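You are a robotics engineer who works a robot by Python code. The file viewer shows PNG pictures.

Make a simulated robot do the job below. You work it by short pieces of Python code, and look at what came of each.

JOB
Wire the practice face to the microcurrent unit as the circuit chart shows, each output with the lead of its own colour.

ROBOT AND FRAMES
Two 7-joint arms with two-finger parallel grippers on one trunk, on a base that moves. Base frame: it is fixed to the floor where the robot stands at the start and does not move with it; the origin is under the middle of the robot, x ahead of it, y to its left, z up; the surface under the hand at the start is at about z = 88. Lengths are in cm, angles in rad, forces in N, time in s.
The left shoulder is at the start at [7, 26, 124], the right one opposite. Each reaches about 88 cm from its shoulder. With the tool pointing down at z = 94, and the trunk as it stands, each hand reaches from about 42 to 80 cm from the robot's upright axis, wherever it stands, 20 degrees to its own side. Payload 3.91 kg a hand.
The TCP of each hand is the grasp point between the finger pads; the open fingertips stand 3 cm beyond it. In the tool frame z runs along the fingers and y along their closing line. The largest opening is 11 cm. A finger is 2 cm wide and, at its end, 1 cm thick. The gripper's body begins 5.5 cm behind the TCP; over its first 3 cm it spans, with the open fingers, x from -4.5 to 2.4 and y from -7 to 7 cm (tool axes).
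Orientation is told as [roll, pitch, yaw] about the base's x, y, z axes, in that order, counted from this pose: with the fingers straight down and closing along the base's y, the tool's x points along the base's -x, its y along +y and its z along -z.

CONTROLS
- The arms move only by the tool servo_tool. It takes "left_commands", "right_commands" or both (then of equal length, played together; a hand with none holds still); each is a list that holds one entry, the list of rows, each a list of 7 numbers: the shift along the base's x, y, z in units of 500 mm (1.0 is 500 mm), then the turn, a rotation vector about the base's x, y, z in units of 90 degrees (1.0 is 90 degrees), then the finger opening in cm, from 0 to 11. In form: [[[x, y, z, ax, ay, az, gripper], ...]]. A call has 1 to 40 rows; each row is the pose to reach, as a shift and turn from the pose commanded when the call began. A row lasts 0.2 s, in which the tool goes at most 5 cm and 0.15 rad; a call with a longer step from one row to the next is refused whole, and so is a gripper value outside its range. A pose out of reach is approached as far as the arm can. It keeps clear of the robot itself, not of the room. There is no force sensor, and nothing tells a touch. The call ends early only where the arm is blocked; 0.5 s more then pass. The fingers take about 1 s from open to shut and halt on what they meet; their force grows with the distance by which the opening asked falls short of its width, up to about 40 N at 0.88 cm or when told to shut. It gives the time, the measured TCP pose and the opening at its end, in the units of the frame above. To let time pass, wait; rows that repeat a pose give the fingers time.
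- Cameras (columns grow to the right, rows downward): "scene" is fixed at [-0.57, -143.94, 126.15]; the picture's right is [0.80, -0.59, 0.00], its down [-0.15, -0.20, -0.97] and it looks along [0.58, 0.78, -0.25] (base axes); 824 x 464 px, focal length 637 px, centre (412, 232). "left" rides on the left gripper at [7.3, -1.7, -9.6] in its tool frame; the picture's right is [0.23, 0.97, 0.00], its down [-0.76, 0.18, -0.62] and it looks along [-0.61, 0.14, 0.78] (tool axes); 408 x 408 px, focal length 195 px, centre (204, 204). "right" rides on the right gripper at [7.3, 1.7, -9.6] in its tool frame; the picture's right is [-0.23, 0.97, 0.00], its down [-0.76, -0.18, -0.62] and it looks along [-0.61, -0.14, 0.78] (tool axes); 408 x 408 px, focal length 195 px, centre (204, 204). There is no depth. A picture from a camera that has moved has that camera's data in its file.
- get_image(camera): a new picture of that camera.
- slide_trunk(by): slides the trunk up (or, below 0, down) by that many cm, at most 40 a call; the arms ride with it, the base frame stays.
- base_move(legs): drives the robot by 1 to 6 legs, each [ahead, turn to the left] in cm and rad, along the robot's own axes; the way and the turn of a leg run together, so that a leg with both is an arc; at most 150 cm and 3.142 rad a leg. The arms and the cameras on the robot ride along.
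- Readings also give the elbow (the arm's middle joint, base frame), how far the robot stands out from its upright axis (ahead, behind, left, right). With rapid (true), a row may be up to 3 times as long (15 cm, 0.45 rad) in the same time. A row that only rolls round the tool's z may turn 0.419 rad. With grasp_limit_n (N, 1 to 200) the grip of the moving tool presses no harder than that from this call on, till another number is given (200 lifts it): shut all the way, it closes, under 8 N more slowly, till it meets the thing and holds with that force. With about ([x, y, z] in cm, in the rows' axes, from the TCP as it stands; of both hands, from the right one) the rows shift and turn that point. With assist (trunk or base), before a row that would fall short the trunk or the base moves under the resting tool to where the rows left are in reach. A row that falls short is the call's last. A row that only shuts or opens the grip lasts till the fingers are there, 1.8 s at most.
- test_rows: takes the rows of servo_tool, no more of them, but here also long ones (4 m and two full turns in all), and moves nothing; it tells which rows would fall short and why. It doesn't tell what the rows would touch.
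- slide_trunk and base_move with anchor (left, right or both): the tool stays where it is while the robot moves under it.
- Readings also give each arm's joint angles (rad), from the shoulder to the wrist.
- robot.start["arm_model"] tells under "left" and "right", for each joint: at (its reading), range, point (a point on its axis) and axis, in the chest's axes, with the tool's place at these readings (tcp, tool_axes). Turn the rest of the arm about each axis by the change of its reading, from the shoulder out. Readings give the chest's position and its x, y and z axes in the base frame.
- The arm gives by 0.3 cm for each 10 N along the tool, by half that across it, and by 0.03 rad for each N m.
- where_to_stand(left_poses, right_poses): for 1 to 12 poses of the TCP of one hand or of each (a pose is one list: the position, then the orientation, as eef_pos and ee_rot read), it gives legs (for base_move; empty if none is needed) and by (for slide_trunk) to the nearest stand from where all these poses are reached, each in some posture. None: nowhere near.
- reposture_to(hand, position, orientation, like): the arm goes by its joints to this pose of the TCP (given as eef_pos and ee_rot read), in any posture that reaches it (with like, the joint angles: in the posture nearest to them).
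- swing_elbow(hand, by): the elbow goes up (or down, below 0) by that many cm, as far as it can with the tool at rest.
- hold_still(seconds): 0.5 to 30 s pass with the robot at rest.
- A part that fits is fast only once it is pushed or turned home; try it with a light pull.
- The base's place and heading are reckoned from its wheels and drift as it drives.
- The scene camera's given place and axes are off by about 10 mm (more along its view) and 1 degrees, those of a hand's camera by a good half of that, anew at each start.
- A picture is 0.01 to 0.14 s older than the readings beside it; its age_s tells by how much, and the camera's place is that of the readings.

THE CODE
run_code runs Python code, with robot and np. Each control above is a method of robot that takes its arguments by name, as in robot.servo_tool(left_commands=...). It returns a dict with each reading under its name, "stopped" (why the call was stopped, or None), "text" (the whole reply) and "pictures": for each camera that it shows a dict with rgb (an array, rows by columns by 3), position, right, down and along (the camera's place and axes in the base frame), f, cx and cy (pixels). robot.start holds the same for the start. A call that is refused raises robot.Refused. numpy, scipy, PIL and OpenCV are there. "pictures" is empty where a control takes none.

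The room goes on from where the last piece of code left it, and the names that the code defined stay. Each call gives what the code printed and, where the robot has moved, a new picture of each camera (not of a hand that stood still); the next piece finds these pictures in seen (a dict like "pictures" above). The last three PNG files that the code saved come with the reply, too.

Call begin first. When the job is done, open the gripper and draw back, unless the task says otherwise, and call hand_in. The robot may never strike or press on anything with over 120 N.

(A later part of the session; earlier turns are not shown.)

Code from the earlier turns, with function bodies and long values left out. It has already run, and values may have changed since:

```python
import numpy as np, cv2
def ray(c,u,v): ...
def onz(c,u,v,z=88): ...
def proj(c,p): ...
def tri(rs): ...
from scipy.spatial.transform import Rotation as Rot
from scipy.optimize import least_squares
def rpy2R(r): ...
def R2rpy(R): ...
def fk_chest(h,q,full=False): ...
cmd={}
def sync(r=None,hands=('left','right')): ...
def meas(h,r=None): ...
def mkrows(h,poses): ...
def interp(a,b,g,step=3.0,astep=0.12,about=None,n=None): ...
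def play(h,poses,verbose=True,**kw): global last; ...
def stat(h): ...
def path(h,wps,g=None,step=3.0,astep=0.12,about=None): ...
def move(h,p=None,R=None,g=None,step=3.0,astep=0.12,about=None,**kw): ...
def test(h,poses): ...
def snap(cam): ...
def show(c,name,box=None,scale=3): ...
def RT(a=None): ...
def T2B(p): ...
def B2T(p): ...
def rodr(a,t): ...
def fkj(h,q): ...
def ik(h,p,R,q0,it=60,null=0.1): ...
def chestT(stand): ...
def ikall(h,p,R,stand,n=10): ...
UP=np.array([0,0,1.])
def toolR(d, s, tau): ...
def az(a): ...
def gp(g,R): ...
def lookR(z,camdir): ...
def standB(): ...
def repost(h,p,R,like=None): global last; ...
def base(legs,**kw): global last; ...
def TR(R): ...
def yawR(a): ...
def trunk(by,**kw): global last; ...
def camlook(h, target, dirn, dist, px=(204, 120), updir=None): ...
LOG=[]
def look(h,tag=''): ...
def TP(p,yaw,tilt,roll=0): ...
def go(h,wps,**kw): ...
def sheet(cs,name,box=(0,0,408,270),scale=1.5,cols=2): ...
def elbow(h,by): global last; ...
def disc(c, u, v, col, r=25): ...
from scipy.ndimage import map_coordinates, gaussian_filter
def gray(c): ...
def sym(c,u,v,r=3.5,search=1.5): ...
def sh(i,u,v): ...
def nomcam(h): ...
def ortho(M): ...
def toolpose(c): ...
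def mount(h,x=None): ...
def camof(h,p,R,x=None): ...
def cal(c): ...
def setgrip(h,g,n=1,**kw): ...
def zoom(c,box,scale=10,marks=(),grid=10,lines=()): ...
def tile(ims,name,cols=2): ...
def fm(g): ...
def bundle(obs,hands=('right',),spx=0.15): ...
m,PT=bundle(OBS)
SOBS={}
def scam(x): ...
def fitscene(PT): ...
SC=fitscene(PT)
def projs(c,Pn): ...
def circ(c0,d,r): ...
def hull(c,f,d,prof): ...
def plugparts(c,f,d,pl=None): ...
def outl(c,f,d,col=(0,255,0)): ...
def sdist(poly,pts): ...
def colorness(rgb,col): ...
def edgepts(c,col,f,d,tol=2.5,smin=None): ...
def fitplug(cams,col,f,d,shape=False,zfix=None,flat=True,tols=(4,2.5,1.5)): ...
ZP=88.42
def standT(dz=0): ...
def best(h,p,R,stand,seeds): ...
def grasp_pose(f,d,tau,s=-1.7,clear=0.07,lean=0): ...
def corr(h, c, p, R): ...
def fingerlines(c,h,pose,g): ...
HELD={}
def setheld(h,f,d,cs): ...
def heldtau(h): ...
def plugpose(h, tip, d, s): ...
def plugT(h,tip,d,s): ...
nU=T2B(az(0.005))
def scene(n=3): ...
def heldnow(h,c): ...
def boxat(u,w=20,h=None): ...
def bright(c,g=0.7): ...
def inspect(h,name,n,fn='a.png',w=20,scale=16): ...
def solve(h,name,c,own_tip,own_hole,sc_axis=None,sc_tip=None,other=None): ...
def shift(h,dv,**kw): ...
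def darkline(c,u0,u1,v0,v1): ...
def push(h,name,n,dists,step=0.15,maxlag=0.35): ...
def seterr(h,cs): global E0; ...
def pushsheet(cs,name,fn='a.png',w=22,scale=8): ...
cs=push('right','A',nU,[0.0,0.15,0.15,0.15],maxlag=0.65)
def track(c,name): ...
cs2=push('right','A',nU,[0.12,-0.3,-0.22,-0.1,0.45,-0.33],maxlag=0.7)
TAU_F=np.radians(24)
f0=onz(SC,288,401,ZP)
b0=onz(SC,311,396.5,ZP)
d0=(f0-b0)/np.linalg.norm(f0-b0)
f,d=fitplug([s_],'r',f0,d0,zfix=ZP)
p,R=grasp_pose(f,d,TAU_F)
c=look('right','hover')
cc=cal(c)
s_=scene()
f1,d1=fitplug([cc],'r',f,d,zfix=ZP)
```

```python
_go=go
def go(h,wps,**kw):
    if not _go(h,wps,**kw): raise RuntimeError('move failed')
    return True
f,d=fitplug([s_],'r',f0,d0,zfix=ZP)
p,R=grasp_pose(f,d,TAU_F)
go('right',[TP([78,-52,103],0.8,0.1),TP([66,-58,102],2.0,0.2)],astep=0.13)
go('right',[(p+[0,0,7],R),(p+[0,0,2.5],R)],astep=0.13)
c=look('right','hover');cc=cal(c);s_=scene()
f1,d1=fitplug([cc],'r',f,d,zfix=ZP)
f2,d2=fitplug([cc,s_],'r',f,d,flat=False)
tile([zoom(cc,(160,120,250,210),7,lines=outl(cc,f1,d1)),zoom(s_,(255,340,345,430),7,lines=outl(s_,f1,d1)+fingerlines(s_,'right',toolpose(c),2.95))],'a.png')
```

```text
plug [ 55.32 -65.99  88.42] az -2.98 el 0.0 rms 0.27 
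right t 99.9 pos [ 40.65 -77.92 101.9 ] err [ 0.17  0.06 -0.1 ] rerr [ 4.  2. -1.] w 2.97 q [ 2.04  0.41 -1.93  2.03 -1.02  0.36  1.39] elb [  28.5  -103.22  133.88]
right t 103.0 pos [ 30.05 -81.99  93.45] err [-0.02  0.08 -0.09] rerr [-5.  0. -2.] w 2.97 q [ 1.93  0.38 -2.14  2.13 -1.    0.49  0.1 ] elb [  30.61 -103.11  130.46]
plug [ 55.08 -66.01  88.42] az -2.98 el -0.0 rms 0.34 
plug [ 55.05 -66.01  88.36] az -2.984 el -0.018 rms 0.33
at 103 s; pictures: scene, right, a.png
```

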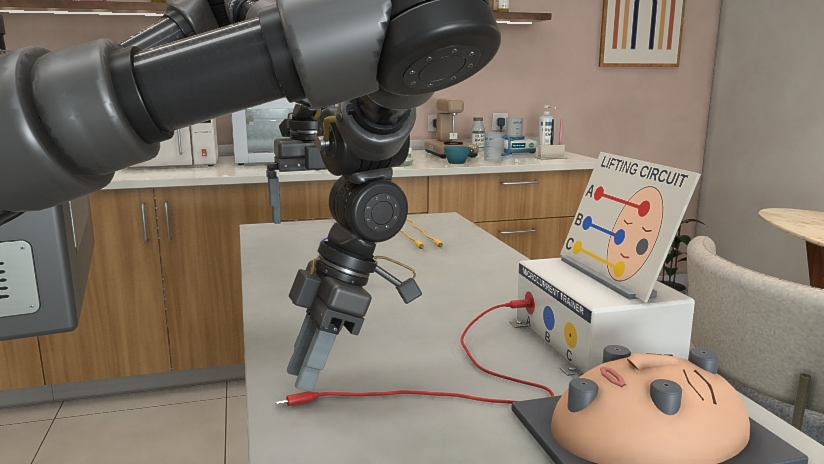

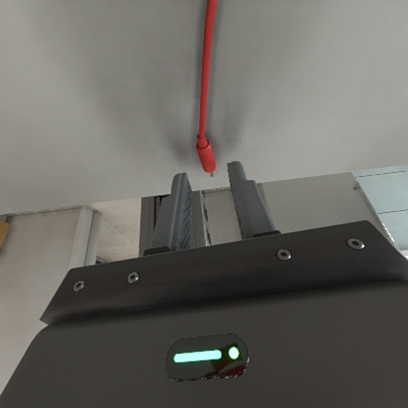

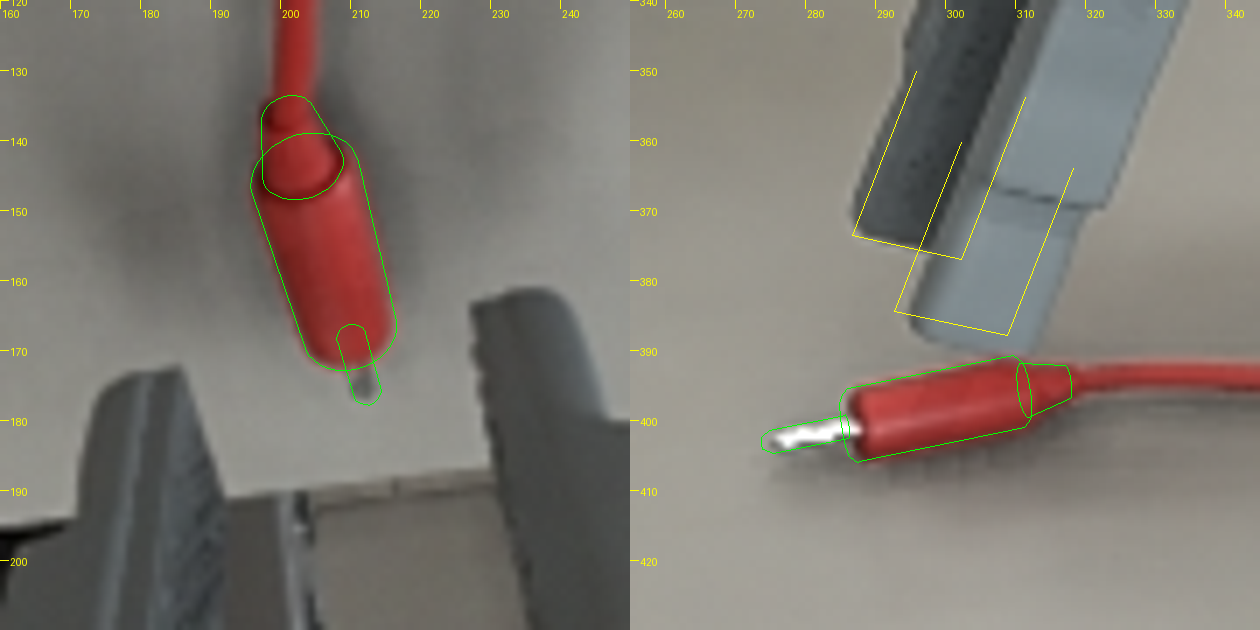

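```python
def pick(h,c,f1,d1,tau,s,lift=3,clear=0.03):
    p,R=corr(h,c,*grasp_pose(f1,d1,tau,s=s,clear=clear))
    move(h,p+[0,0,0.5],R,step=1.0,verbose=False); move(h,p,R,step=0.25)
    ca=look(h,'down')
    setgrip(h,1.6,verbose=False);setgrip(h,0.9,verbose=False);setgrip(h,0.0,2)
    cb=look(h,'closed')
    move(h,p+[0,0,lift],step=0.6)
    cd=look(h,'lift');sd_=scene()
    setheld(h,f1,d1,[ca,cb])
    f,d=heldnow(h,cd);k=cal(cd)
    tile([zoom(bright(ca),boxat(proj(k,f-d),35),8),zoom(bright(k),boxat(proj(k,f-d),35),8,lines=outl(k,f,d)),zoom(sd_,boxat(proj(sd_,f-d),35),8,lines=outl(sd_,f,d)),zoom(sd_,boxat(proj(sd_,f-d),35),8)],'a.png')
    return cd,sd_
cd,sd_=pick('right',c,f1,d1,TAU_F,-1.9)
```

```text
right t 104.6 pos [ 30.06 -82.17  91.13] err [ 0.    0.01 -0.03] rerr [-6.  3. -2.] w 2.97 q [ 1.89  0.37 -2.18  2.1  -0.98  0.45  0.08] elb [  31.23 -102.95  128.62]
right t 106.6 pos [ 30.14 -81.96  91.07] err [ 0.08  0.22 -0.09] rerr [-4.  2. -3.] w 1.03 q [ 1.89  0.37 -2.18  2.1  -0.98  0.45  0.07] elb [  31.32 -102.77  128.34]
right t 108.0 pos [ 30.02 -81.99  93.99] err [-0.04  0.19 -0.17] rerr [-4.  2. -3.] w 1.03 q [ 1.95  0.39 -2.14  2.13 -1.    0.51  0.1 ] elb [  30.26 -103.33  130.66]
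held [-1.39  0.09  3.56] [-0.91  0.    0.41]
at 108 s; pictures: scene, right, a.png
```

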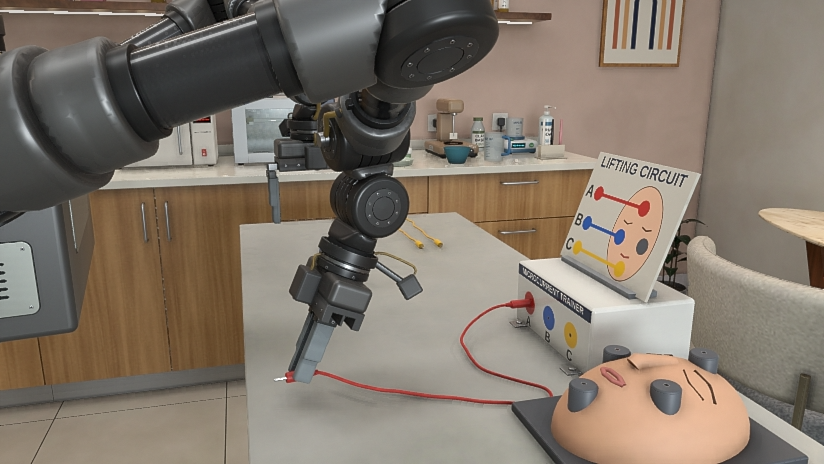

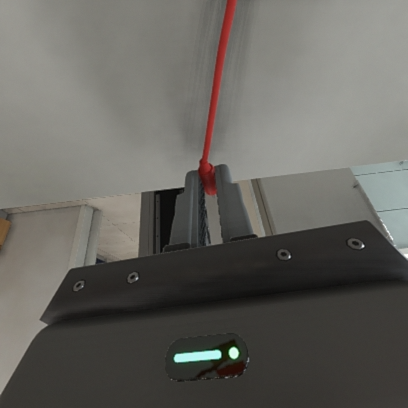

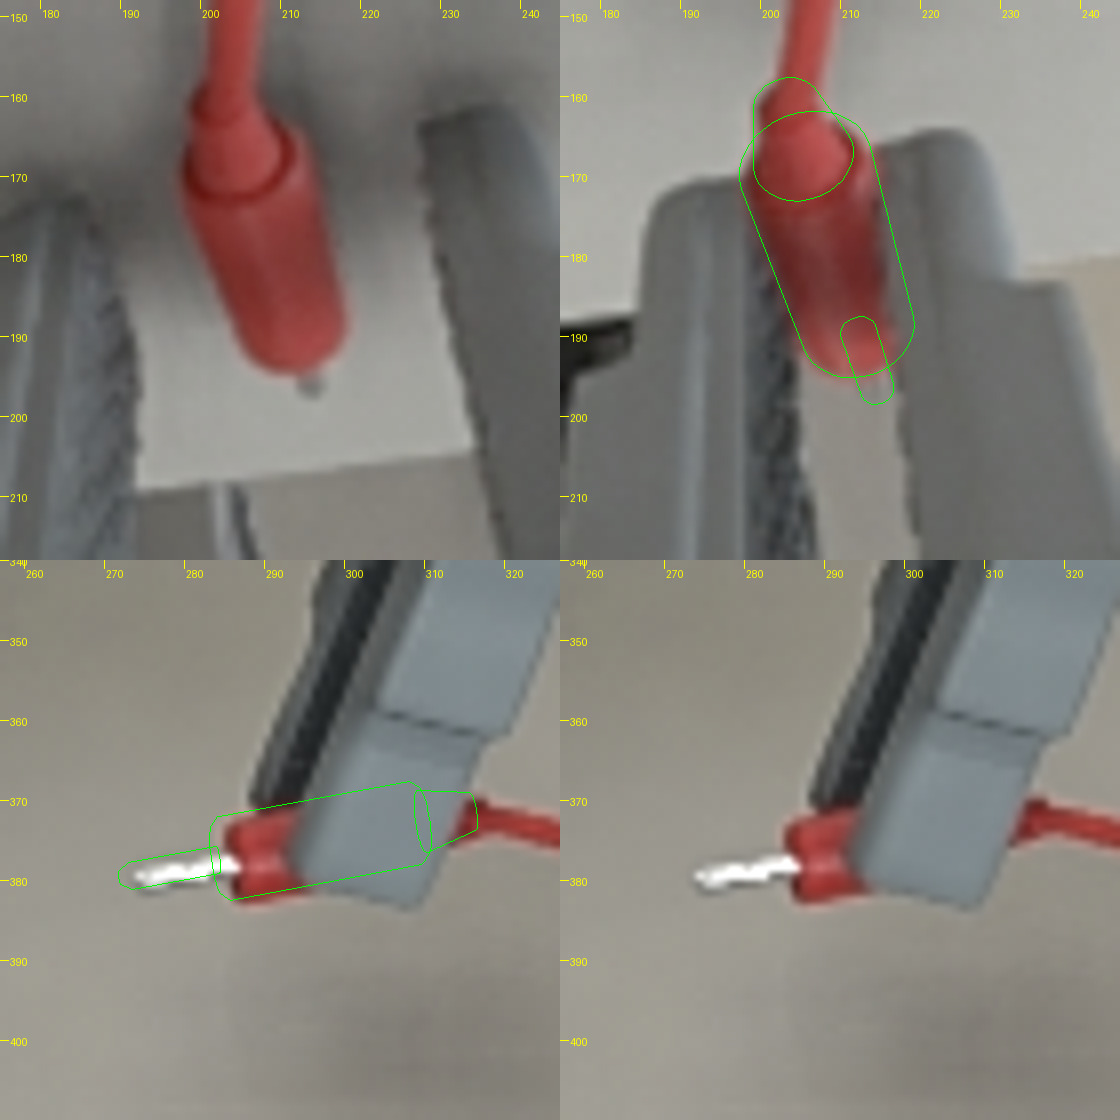

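```python
def pitched(h,tip,phi,a):
    # pin turned down by phi from pointing opposite to azimuth a
    H=az(a);return plugT(h,tip,-H*np.cos(phi)-UP*np.sin(phi),H*np.sin(phi)-UP*np.cos(phi))
fo=B2T(PT['fore'])
go('right',[pitched('right',[60,-69,96],0.15,0.1),pitched('right',[72,-73,103],0.7,0.1),pitched('right',[82,-75,105],1.3,0.1),pitched('right',[91,-77,104],np.pi/2,0.05),pitched('right',fo+[0,0,3],np.pi/2,0.0)],step=2.0,astep=0.1)
```

```text
right t 114.2 pos [  58.63 -110.94  103.97] err [-0.07  0.11 -0.03] rerr [-4.  2. -2.] w 1.03 q [ 1.89  0.9  -2.15  1.78 -0.43 -0.8  -0.87] elb [  17.98 -116.69  125.26]
at 114 s; pictures: scene, right
```

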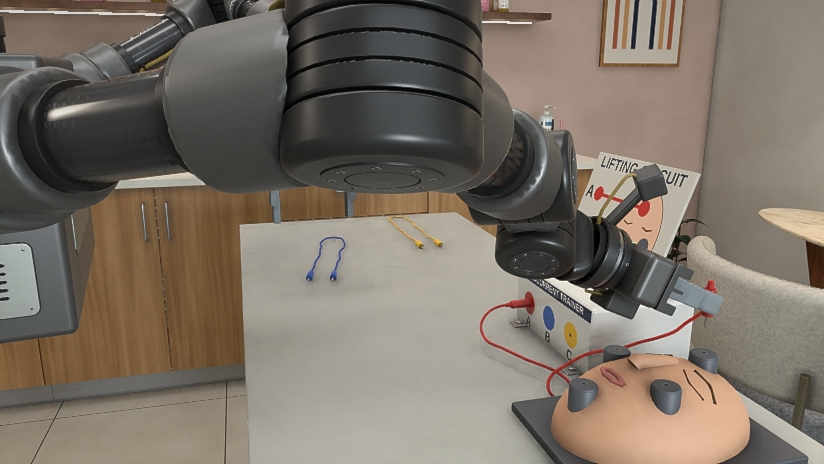

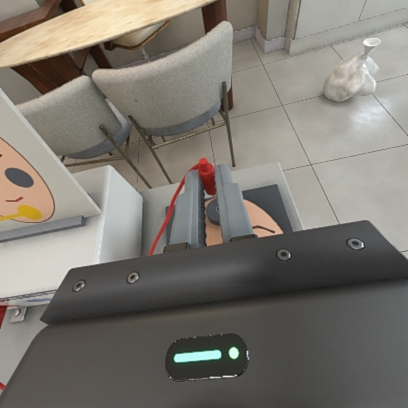

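```python
DN=-UP
go('right',[pitched('right',fo+[0,0,0.6],np.pi/2,0.0)],step=0.6)
c,s_=inspect('right','fore',DN)
```

```text
right t 115.7 pos [  58.77 -110.88  101.67] err [0.07 0.17 0.07] rerr [-4.  2. -2.] w 1.03 q [ 1.84  0.89 -2.17  1.77 -0.35 -0.82 -0.91] elb [  18.44 -116.88  123.92]
tip-hole (table) [0.01 0.16 0.55] dir [ 0. -0. -1.]
pred own tip [214.89 197.45] hole [217.45 200.01] scene tip [703.66 347.1 ] hole [704.03 352.53]
at 116 s; pictures: scene, right, a.png
```

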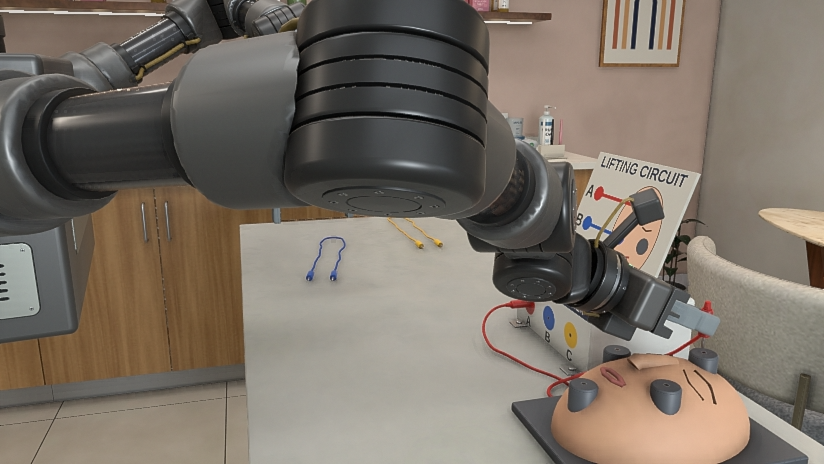

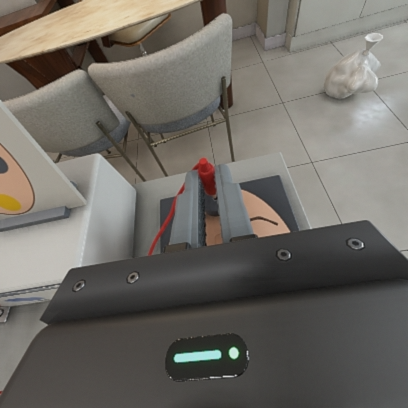

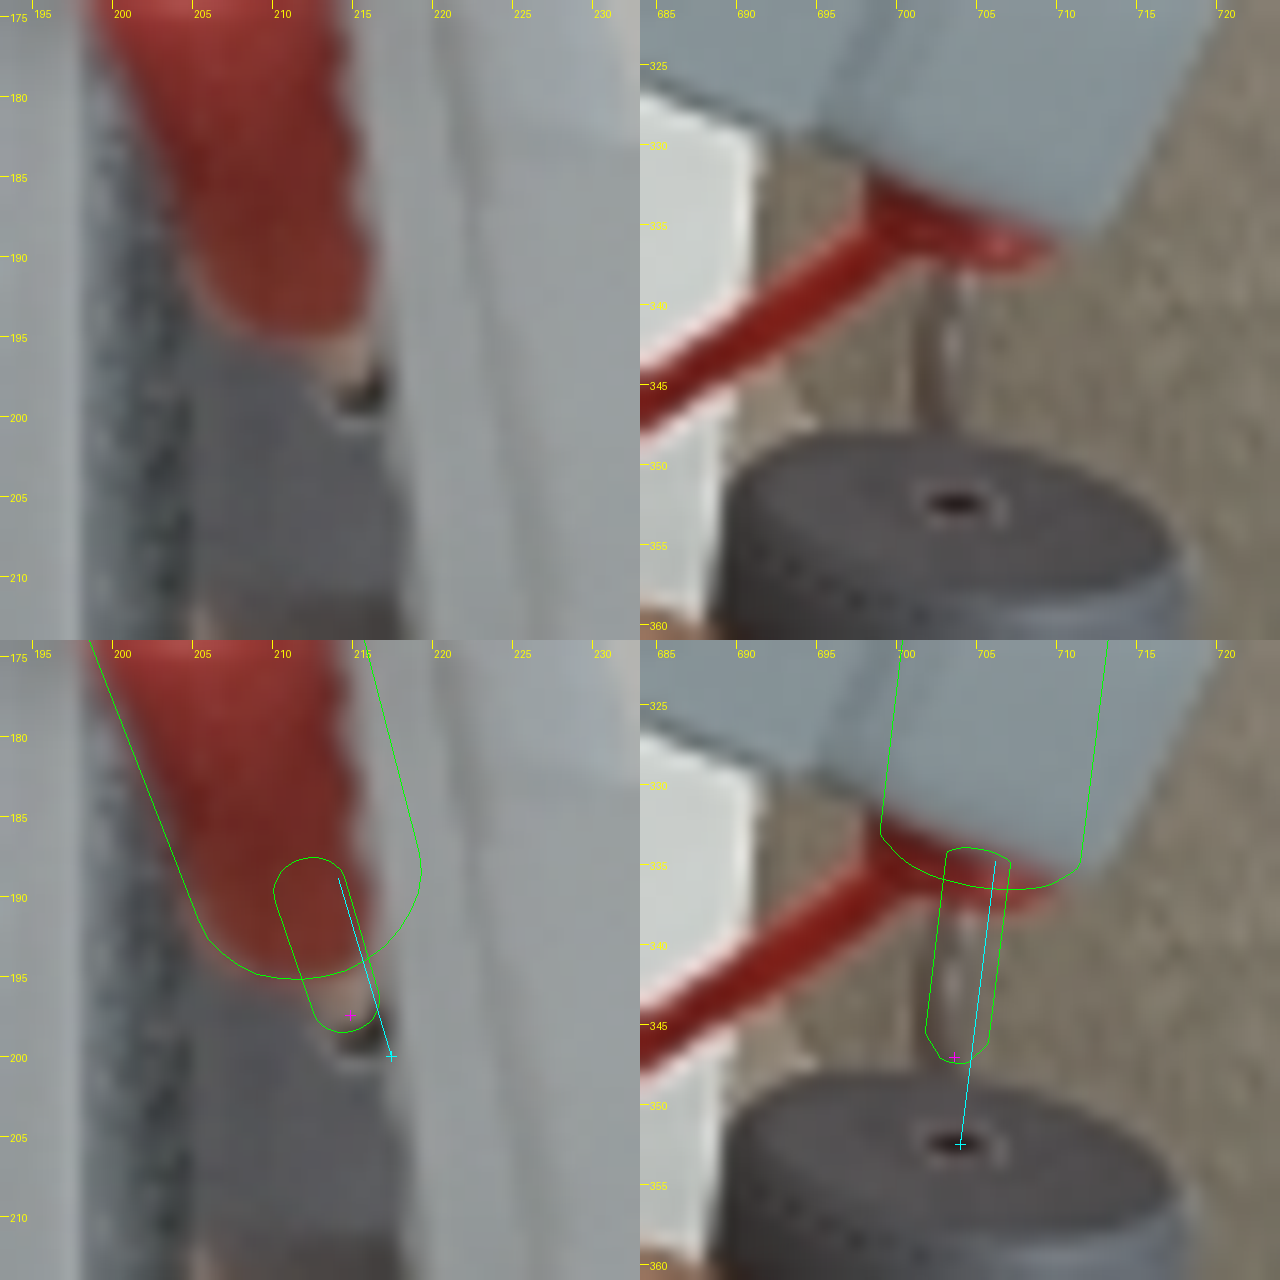

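```python
off=solve('right','fore',c,(214.5,197.1),(215.6,198.2),sc_axis=(702.9,343),sc_tip=(702.4,348.3))
shift('right',-off+0.25*UP,step=0.2)
c,s_=inspect('right','fore',DN)
```

```text
solved tip-hole (table) [-0.18  0.08  0.5 ] adj [-0.19 -0.08 -0.04]
right t 116.4 pos [  58.79 -111.14  101.25] err [-0.05  0.05 -0.09] rerr [-3.  2.  2.] w 1.03 q [ 1.83  0.89 -2.17  1.76 -0.34 -0.81 -0.92] elb [  18.57 -116.84  123.59]
tip-hole (table) [0.19 0.07 0.24] dir [ 0. -0. -1.]
pred own tip [214.89 197.45] hole [216.29 200.41] scene tip [705.42 349.93] hole [704.03 352.53]
at 116 s; pictures: scene, a.png
```

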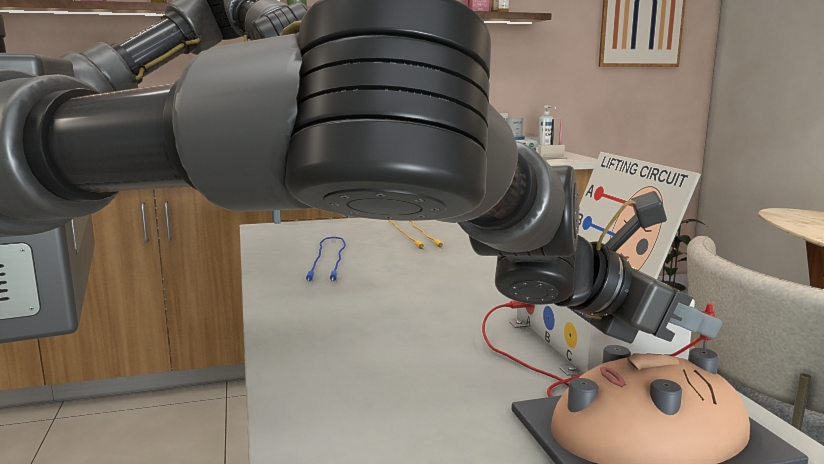

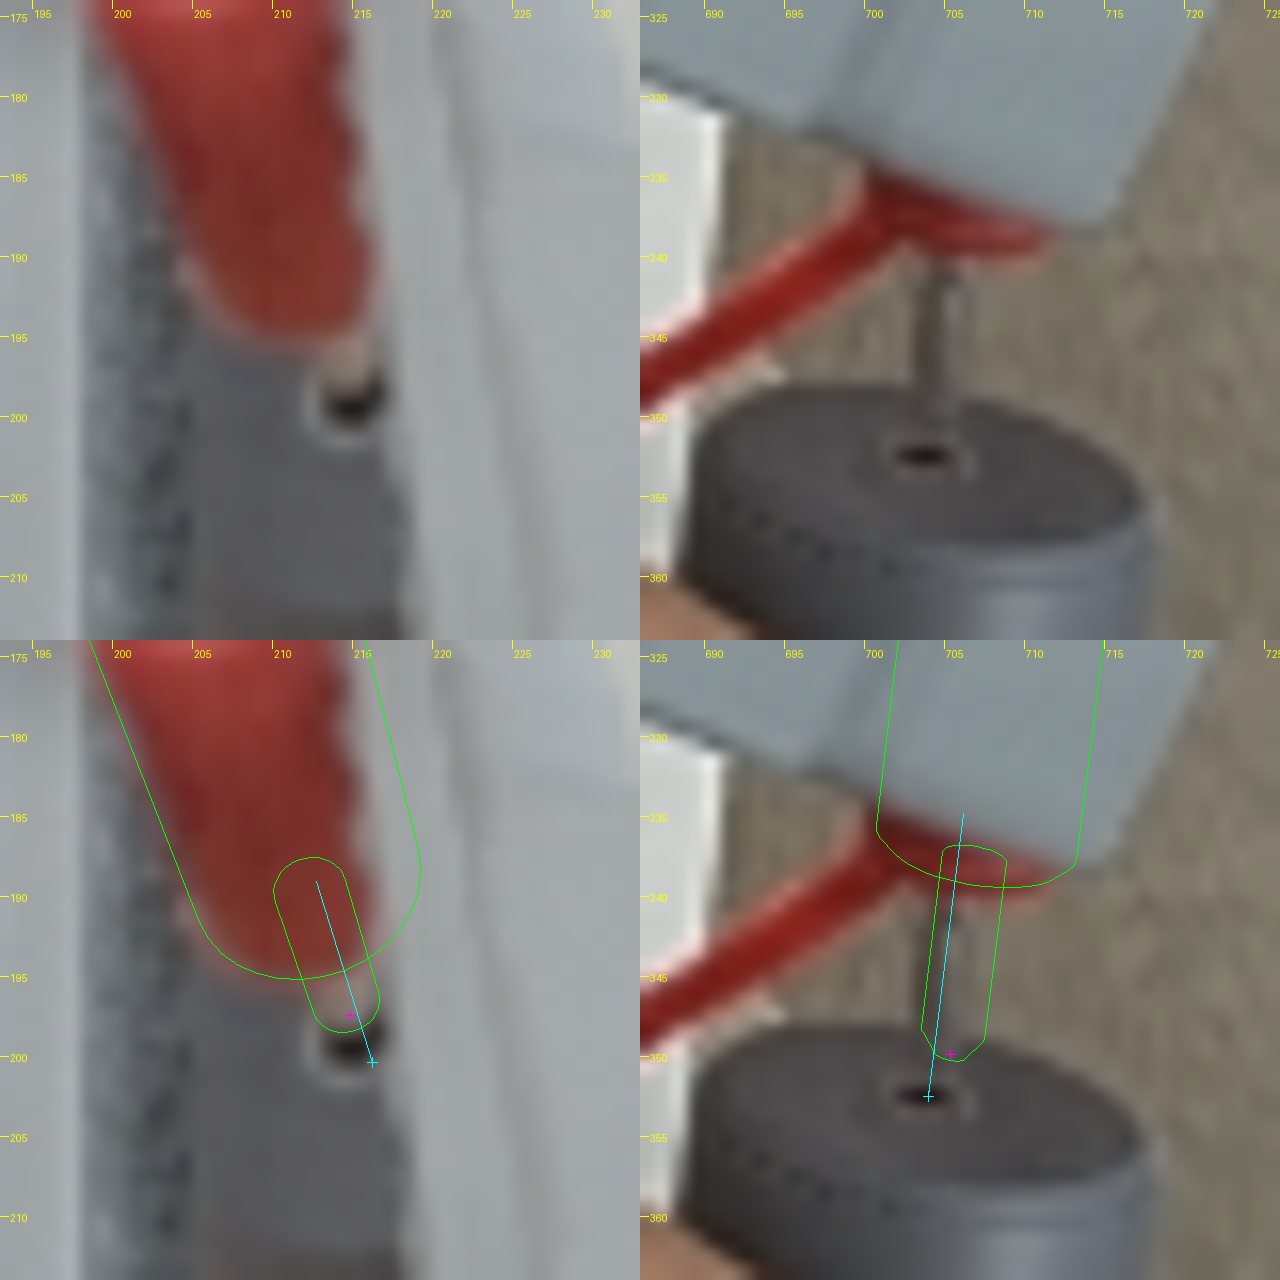

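```python
off=solve('right','fore',c,(214.6,197.1),(215.0,198.8),sc_axis=(704.9,345))
seterr('right',LOG[-2:])
cs=push('right','fore',DN,[0.4,0.3,0.3,0.25],maxlag=0.35)
pushsheet(cs,'fore')
```

```text
solved tip-hole (table) [0.03 0.01 0.27] adj [-0.17 -0.06  0.02]
cmd +0.40 depth 0.09 lag 0.04 lat [ 0.01 -0.04  0.  ] rot [1. 0. 1.] w 1.03
cmd +0.30 depth 0.27 lag 0.15 lat [-0.03 -0.1   0.  ] rot [ 0. -1. -0.] w 1.03
cmd +0.30 depth 0.66 lag 0.07 lat [0.02 0.01 0.  ] rot [-2. -2. -2.] w 1.03
cmd +0.25 depth 0.71 lag 0.25 lat [-0.04 -0.03  0.  ] rot [-1. -5. -3.] w 1.03
at 120 s; pictures: scene, right, a.png
```

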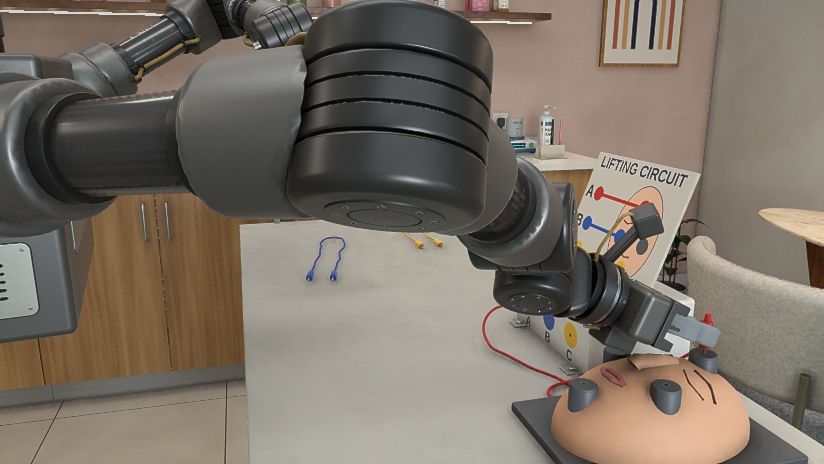

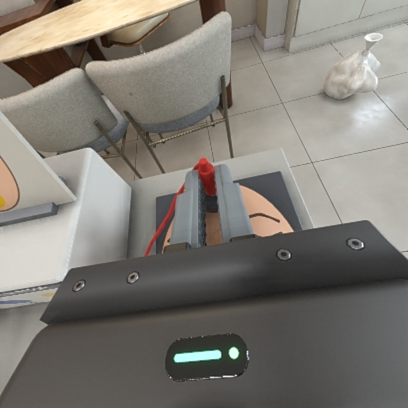

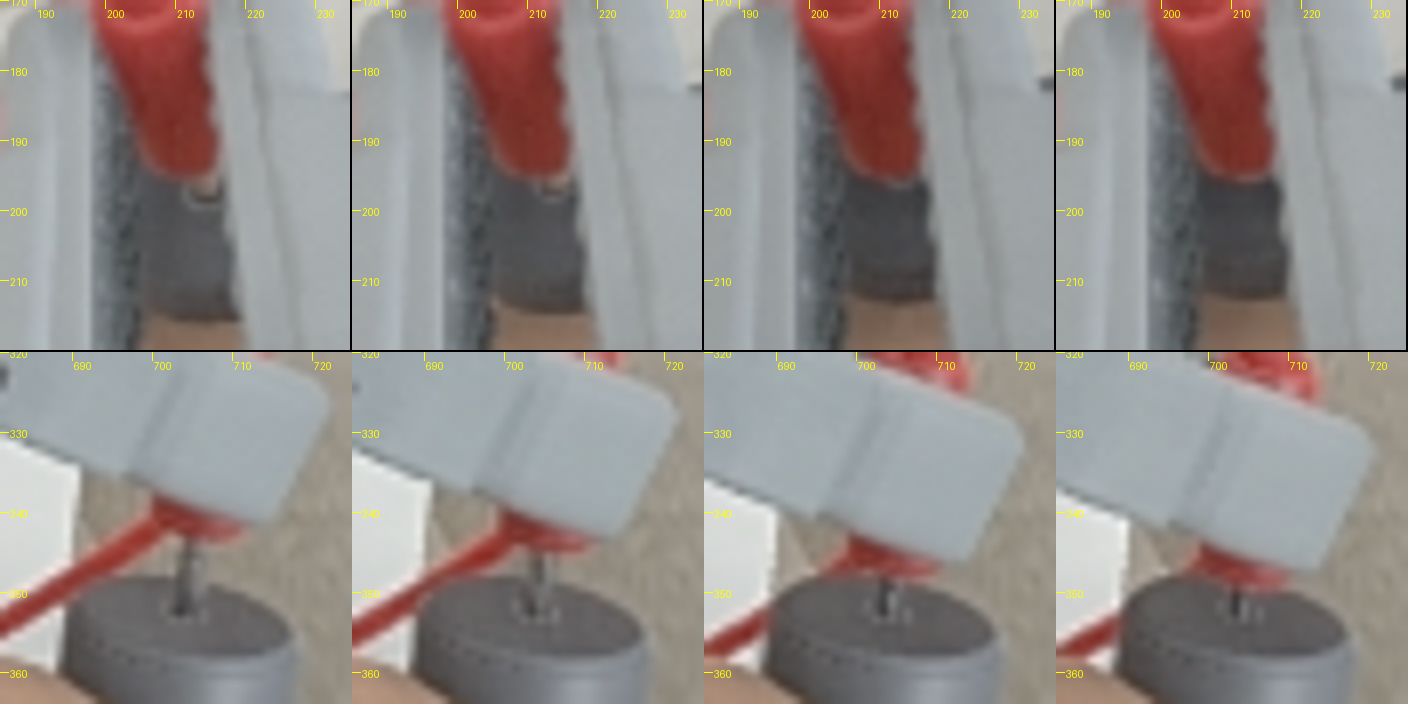

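```python
cs=push('right','fore',DN,[0.2,0.2,0.2,0.15,0.15],maxlag=0.58)
pushsheet(cs,'fore')
```

```text
cmd +0.20 depth 0.87 lag 0.29 lat [-0.06 -0.07  0.  ] rot [-3. -9. -3.] w 1.03
cmd +0.20 depth 0.88 lag 0.47 lat [-0.1  -0.13  0.  ] rot [ -2. -12.  -2.] w 1.03
cmd +0.20 depth 0.94 lag 0.61 lat [-0.14 -0.01  0.  ] rot [ -1. -12.  -3.] w 1.03
halt
at 122 s; pictures: scene, a.png
```

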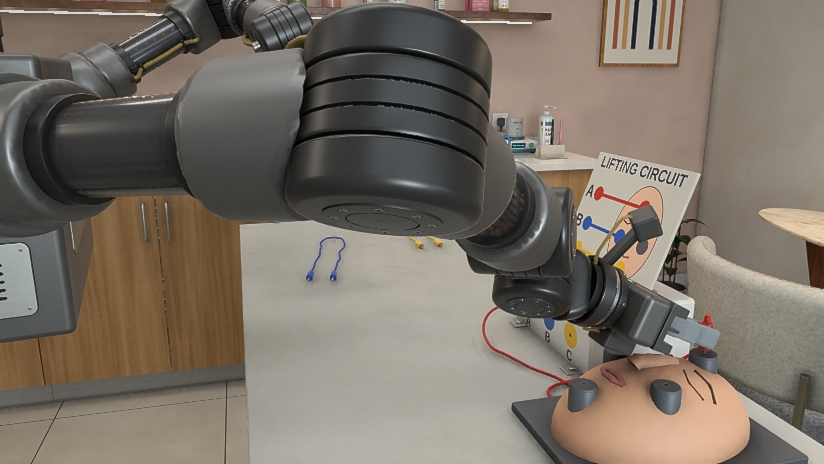

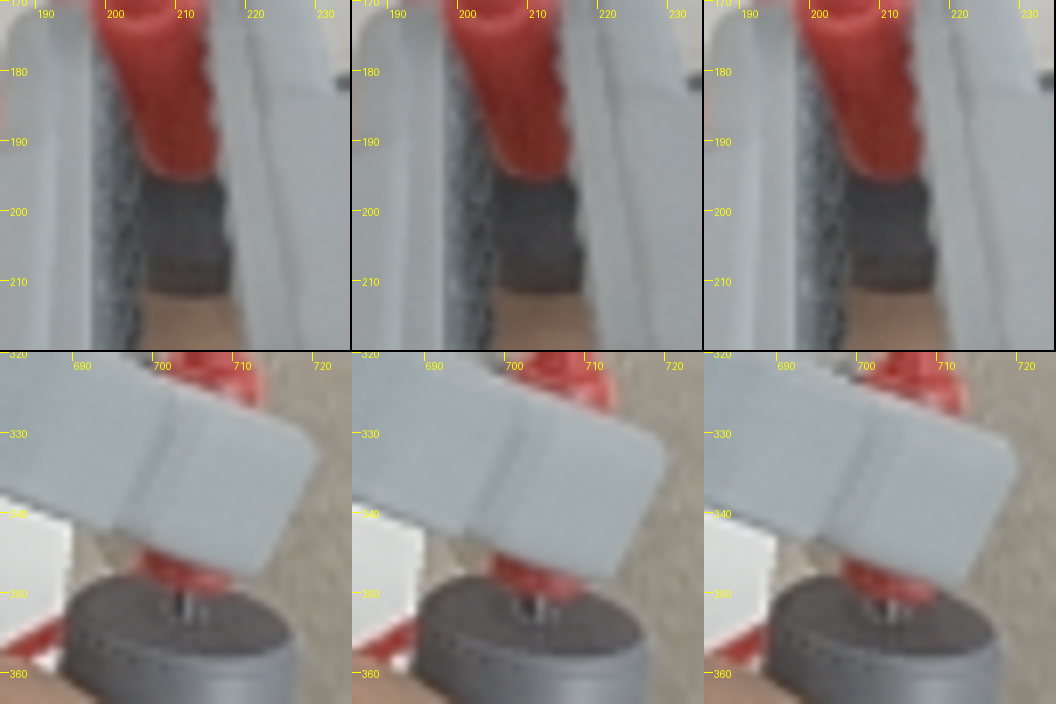

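```python
def tweak(h,dv,rv,**kw):
    p,R=cmd[h];ft,dt=HELD[h];piv=p+R@(ft+dt*0.7);Q=Rot.from_rotvec(rv).as_matrix()
    return move(h,piv+Q@(p-piv)+dv,Q@R,verbose=False,**kw)
tweak('right',T2B([0.1,-0.03,0]),T2B([0,0.010,0]))
cs=push('right','fore',DN,[0.0,0.12,0.12],maxlag=0.75)
pushsheet(cs,'fore')
```

```text
cmd +0.00 depth 1.19 lag 0.37 lat [-0.13 -0.05  0.  ] rot [ 4. -6. -5.] w 1.03
cmd +0.12 depth 1.16 lag 0.52 lat [-0.19 -0.01  0.  ] rot [ 4. -9. -9.] w 1.03
cmd +0.12 depth 1.21 lag 0.59 lat [-0.16 -0.04  0.  ] rot [  5. -10.  -7.] w 1.03
at 123 s; pictures: scene, a.png
```

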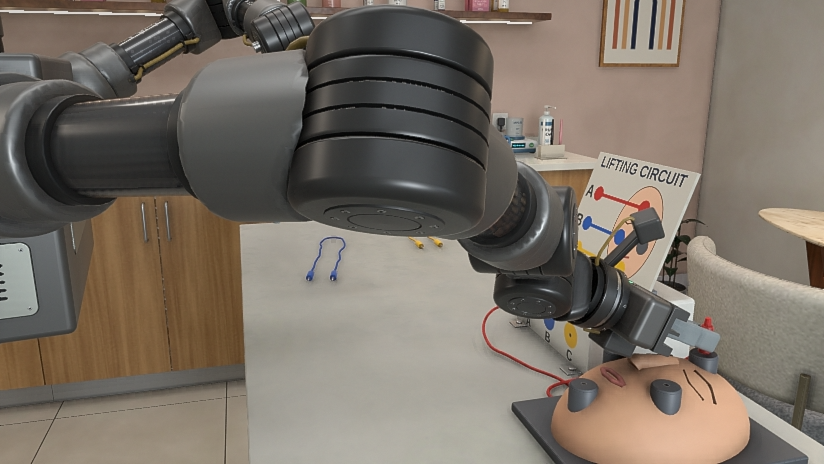

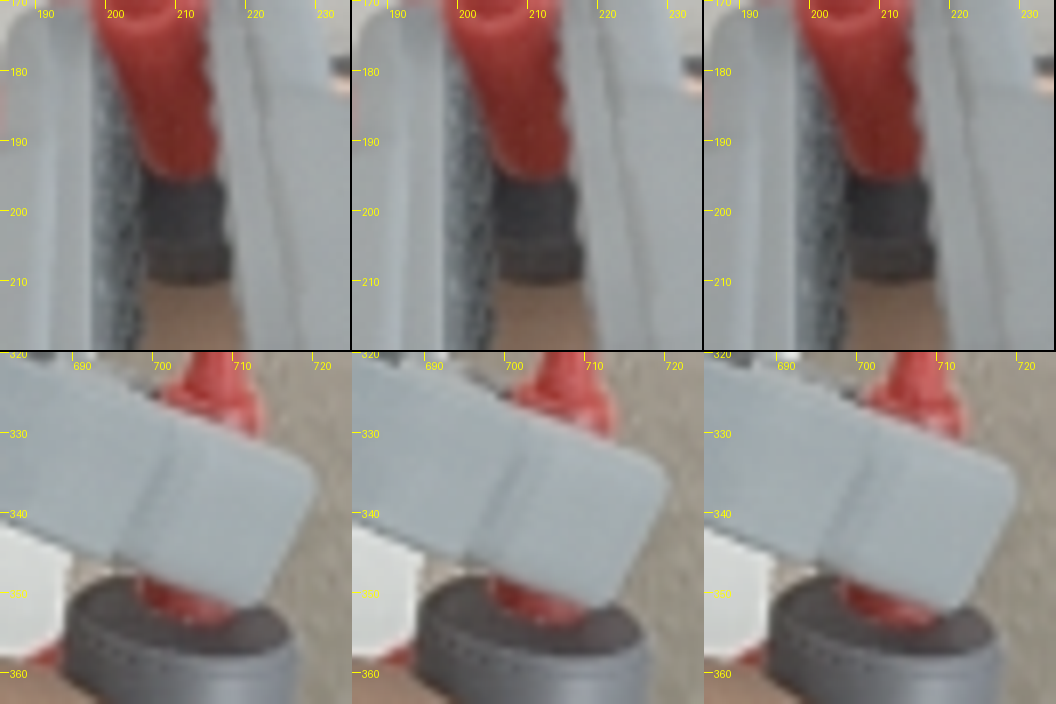

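```python
def reg(a,b,box):
    A_=gray(a)[box[1]:box[3],box[0]:box[2]];G=gray(b);yy,xx=np.mgrid[box[1]:box[3],box[0]:box[2]].astype(float)
    def r(x): 
        B_=map_coordinates(G[box[1]-8:box[3]+8,box[0]-8:box[2]+8],[yy-box[1]+8+x[1],xx-box[0]+8+x[0]],order=3,mode='nearest');return (B_*x[2]+x[3]-A_).ravel()
    return least_squares(r,[0,0,1,0],loss='soft_l1',f_scale=5).x[:2]
bx=(698,315,716,333)
for k in cs[1:]: print(reg(cs[0][1],k[1],bx))
cs2=push('right','fore',DN,[0.12],maxlag=0.85)
for k in cs2: print(reg(cs[0][1],k[1],bx))
s_=cs2[-1][1]
tile([zoom(s_,boxat(SOBS['fore']-[0,18],30),10,lines=outl(s_,PT['fore'],DN)),zoom(s_,boxat(SOBS['fore']-[0,18],30),10)],'a.png')
```

```text
[-0.08  0.05]
[-0.16  0.46]
cmd +0.12 depth 1.39 lag 0.52 lat [-0.16  0.06  0.  ] rot [  4. -12.  -7.] w 1.03
[-0.36  1.36]
at 124 s; pictures: scene, a.png
```

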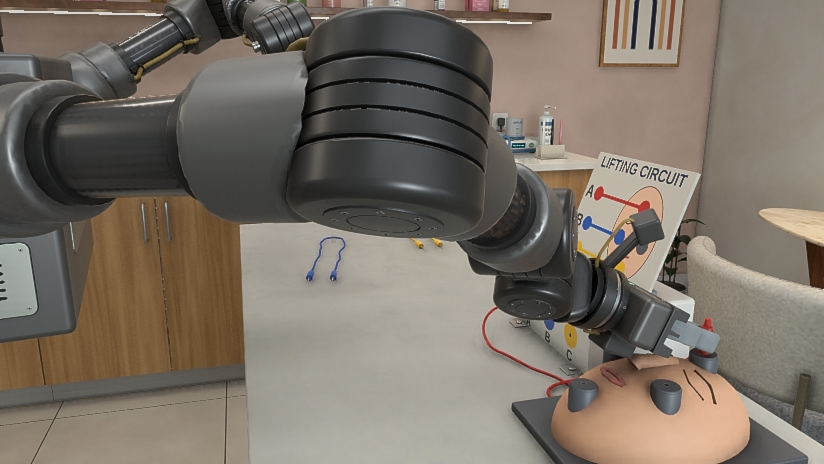

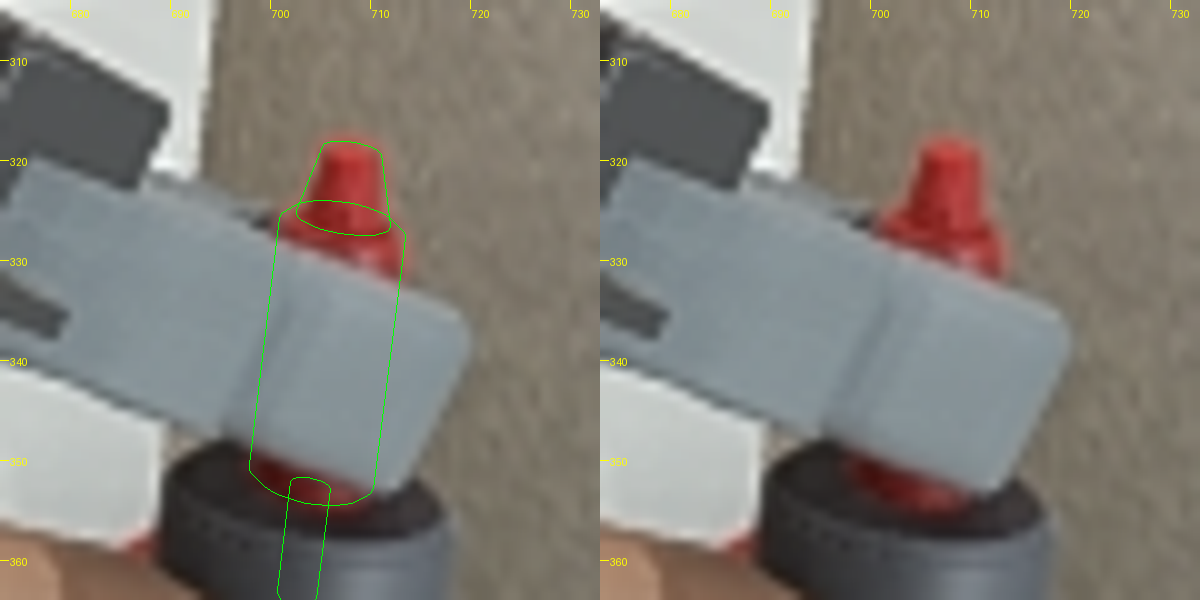

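```python
cs3=push('right','fore',DN,[0.1,0.08],maxlag=0.8)
for k in cs3: print(reg(cs[0][1],k[1],bx))
```

```text
cmd +0.10 depth 1.40 lag 0.61 lat [-0.16  0.06  0.  ] rot [  4. -12.  -7.] w 1.03
cmd +0.08 depth 1.40 lag 0.68 lat [-0.17  0.06  0.  ] rot [  3. -14.  -8.] w 1.03
[-0.36  1.36]
[-0.45  1.39]
at 125 s; pictures: scene
```

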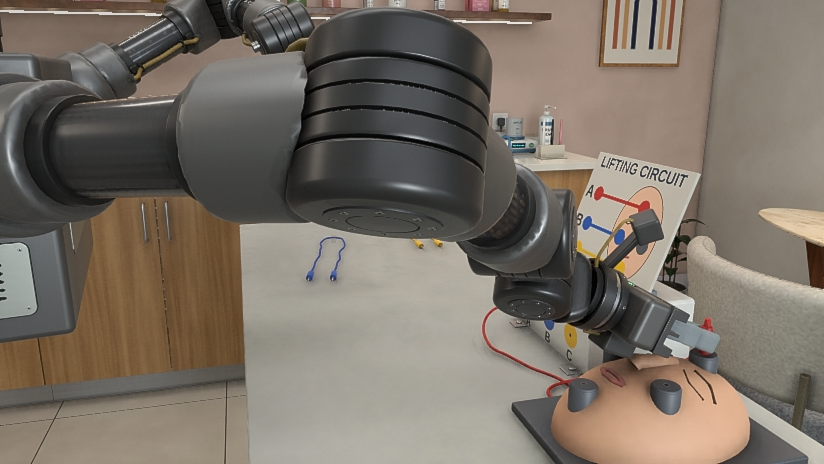

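```python
shift('right',UP*0.35,step=0.2,verbose=False)
tweak('right',T2B([-0.1,0.03,0])+UP*0.3,T2B([0,-0.010,0]))
cs3=push('right','fore',DN,[-0.03,-0.14,0.3,-0.14],maxlag=0.8)
for k in cs3: print(reg(cs[0][1],k[1],bx))
setgrip('right',1.6,verbose=False);setgrip('right',2.4)
p,R=cmd['right']
go('right',[(p-R[:,2]*3,R)],step=0.6)
s1=scene();c1=look('right','after')
tile([zoom(s1,boxat(SOBS['fore']-[15,18],45),7,lines=outl(s1,PT['fore'],DN)),zoom(c1,boxat((200,170),45),7)],'a.png')
```

```text
cmd +-0.03 depth 1.43 lag 0.00 lat [-0.03 -0.    0.  ] rot [-0. -4. -2.] w 1.03
cmd +-0.14 depth 1.43 lag -0.14 lat [-0.03 -0.    0.  ] rot [-1. -4. -2.] w 1.03
cmd +0.30 depth 1.42 lag 0.16 lat [-0.03 -0.01  0.  ] rot [ 0. -5. -3.] w 1.03
cmd +-0.14 depth 1.43 lag 0.02 lat [-0.03 -0.01  0.  ] rot [ 0. -6. -3.] w 1.03
[-0.53  1.33]
[-0.52  1.34]
[-0.5   1.31]
[-0.55  1.43]
right t 128.8 pos [  59.01 -111.     99.45] err [ 0.17  0.19 -0.16] rerr [-4. -3.  1.] w 2.43 q [ 1.78  0.89 -2.18  1.75 -0.27 -0.83 -0.96] elb [  18.5  -116.94  122.35]
right t 130.4 pos [  56.21 -109.97  100.74] err [-0.08  0.23 -0.1 ] rerr [-4. -3.  1.] w 2.43 q [ 1.82  0.94 -2.16  1.87 -0.34 -0.89 -0.93] elb [  17.   -117.67  122.82]
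at 130 s; pictures: scene, right, a.png
```

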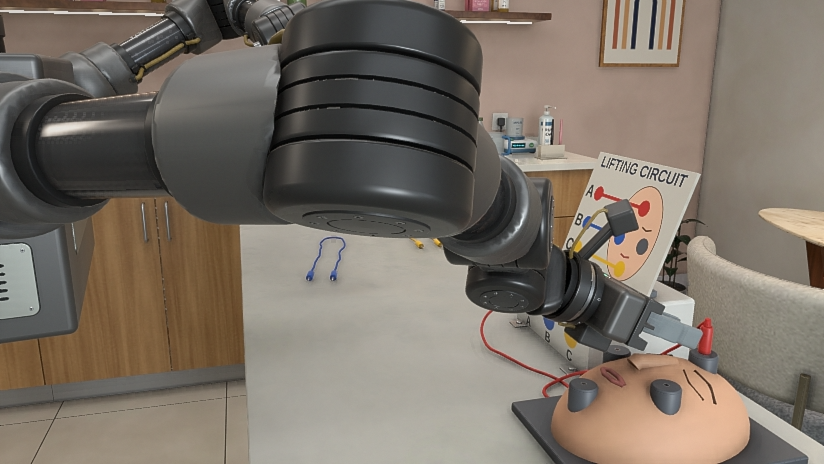

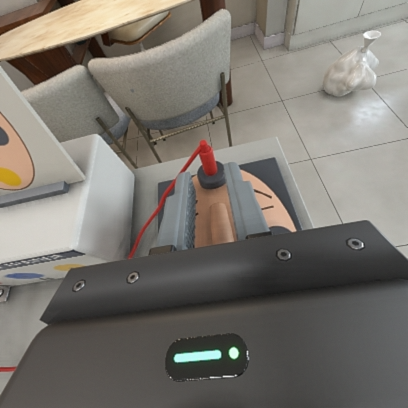

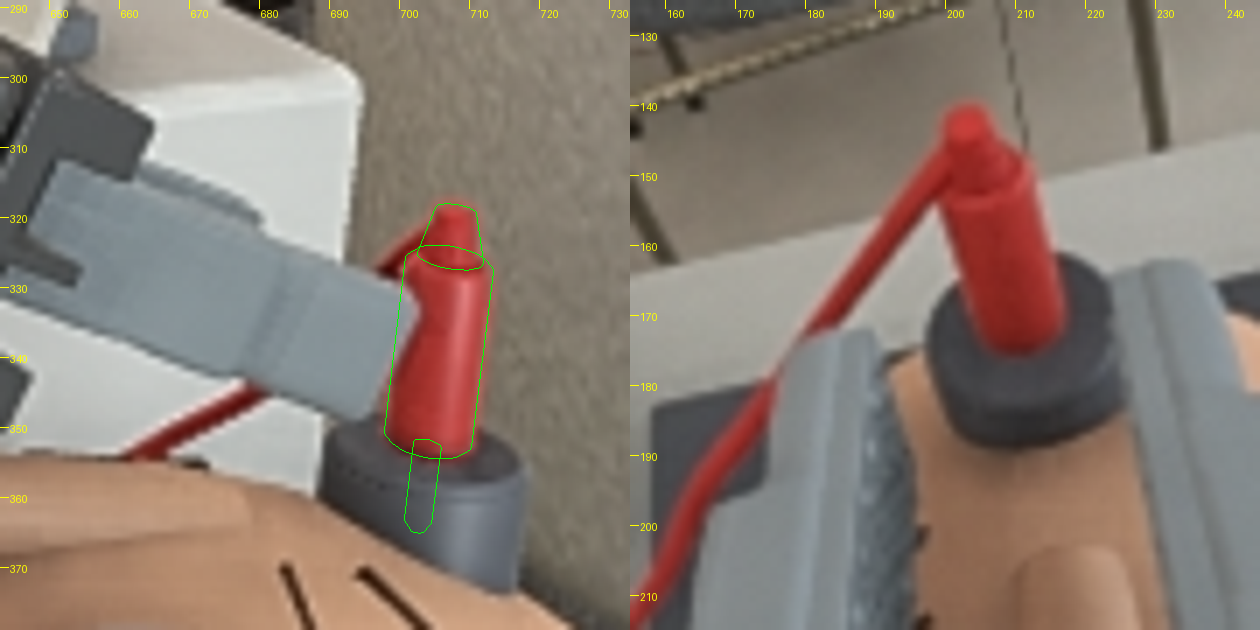

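```python
p,R=cmd['right']
go('right',[(p-R[:,2]*5+UP*3,R)],step=1.5)
go('right',[TP([78,-76,109],np.pi,-0.45),TP([74,-70,107],2.2,0.0),TP([76,-70,106],0.9,0.1)],astep=0.13)
c=look('right','over');show(c,'a.png',(0,0,408,280))
```

```text
right t 131.7 pos [  51.95 -108.38  105.97] err [-0.09  0.17  0.08] rerr [-4. -4. -1.] w 2.43 q [ 1.95  1.01 -2.09  2.07 -0.67 -0.94 -0.71] elb [  14.03 -118.66  125.6 ]
right t 137.2 pos [ 45.41 -92.64 105.95] err [-0.04  0.15 -0.05] rerr [-1. -0. -6.] w 2.43 q [ 2.15  0.57 -2.05  1.82 -1.22  0.38  2.06] elb [  23.7  -108.21  135.88]
at 137 s; pictures: scene, right, a.png
```

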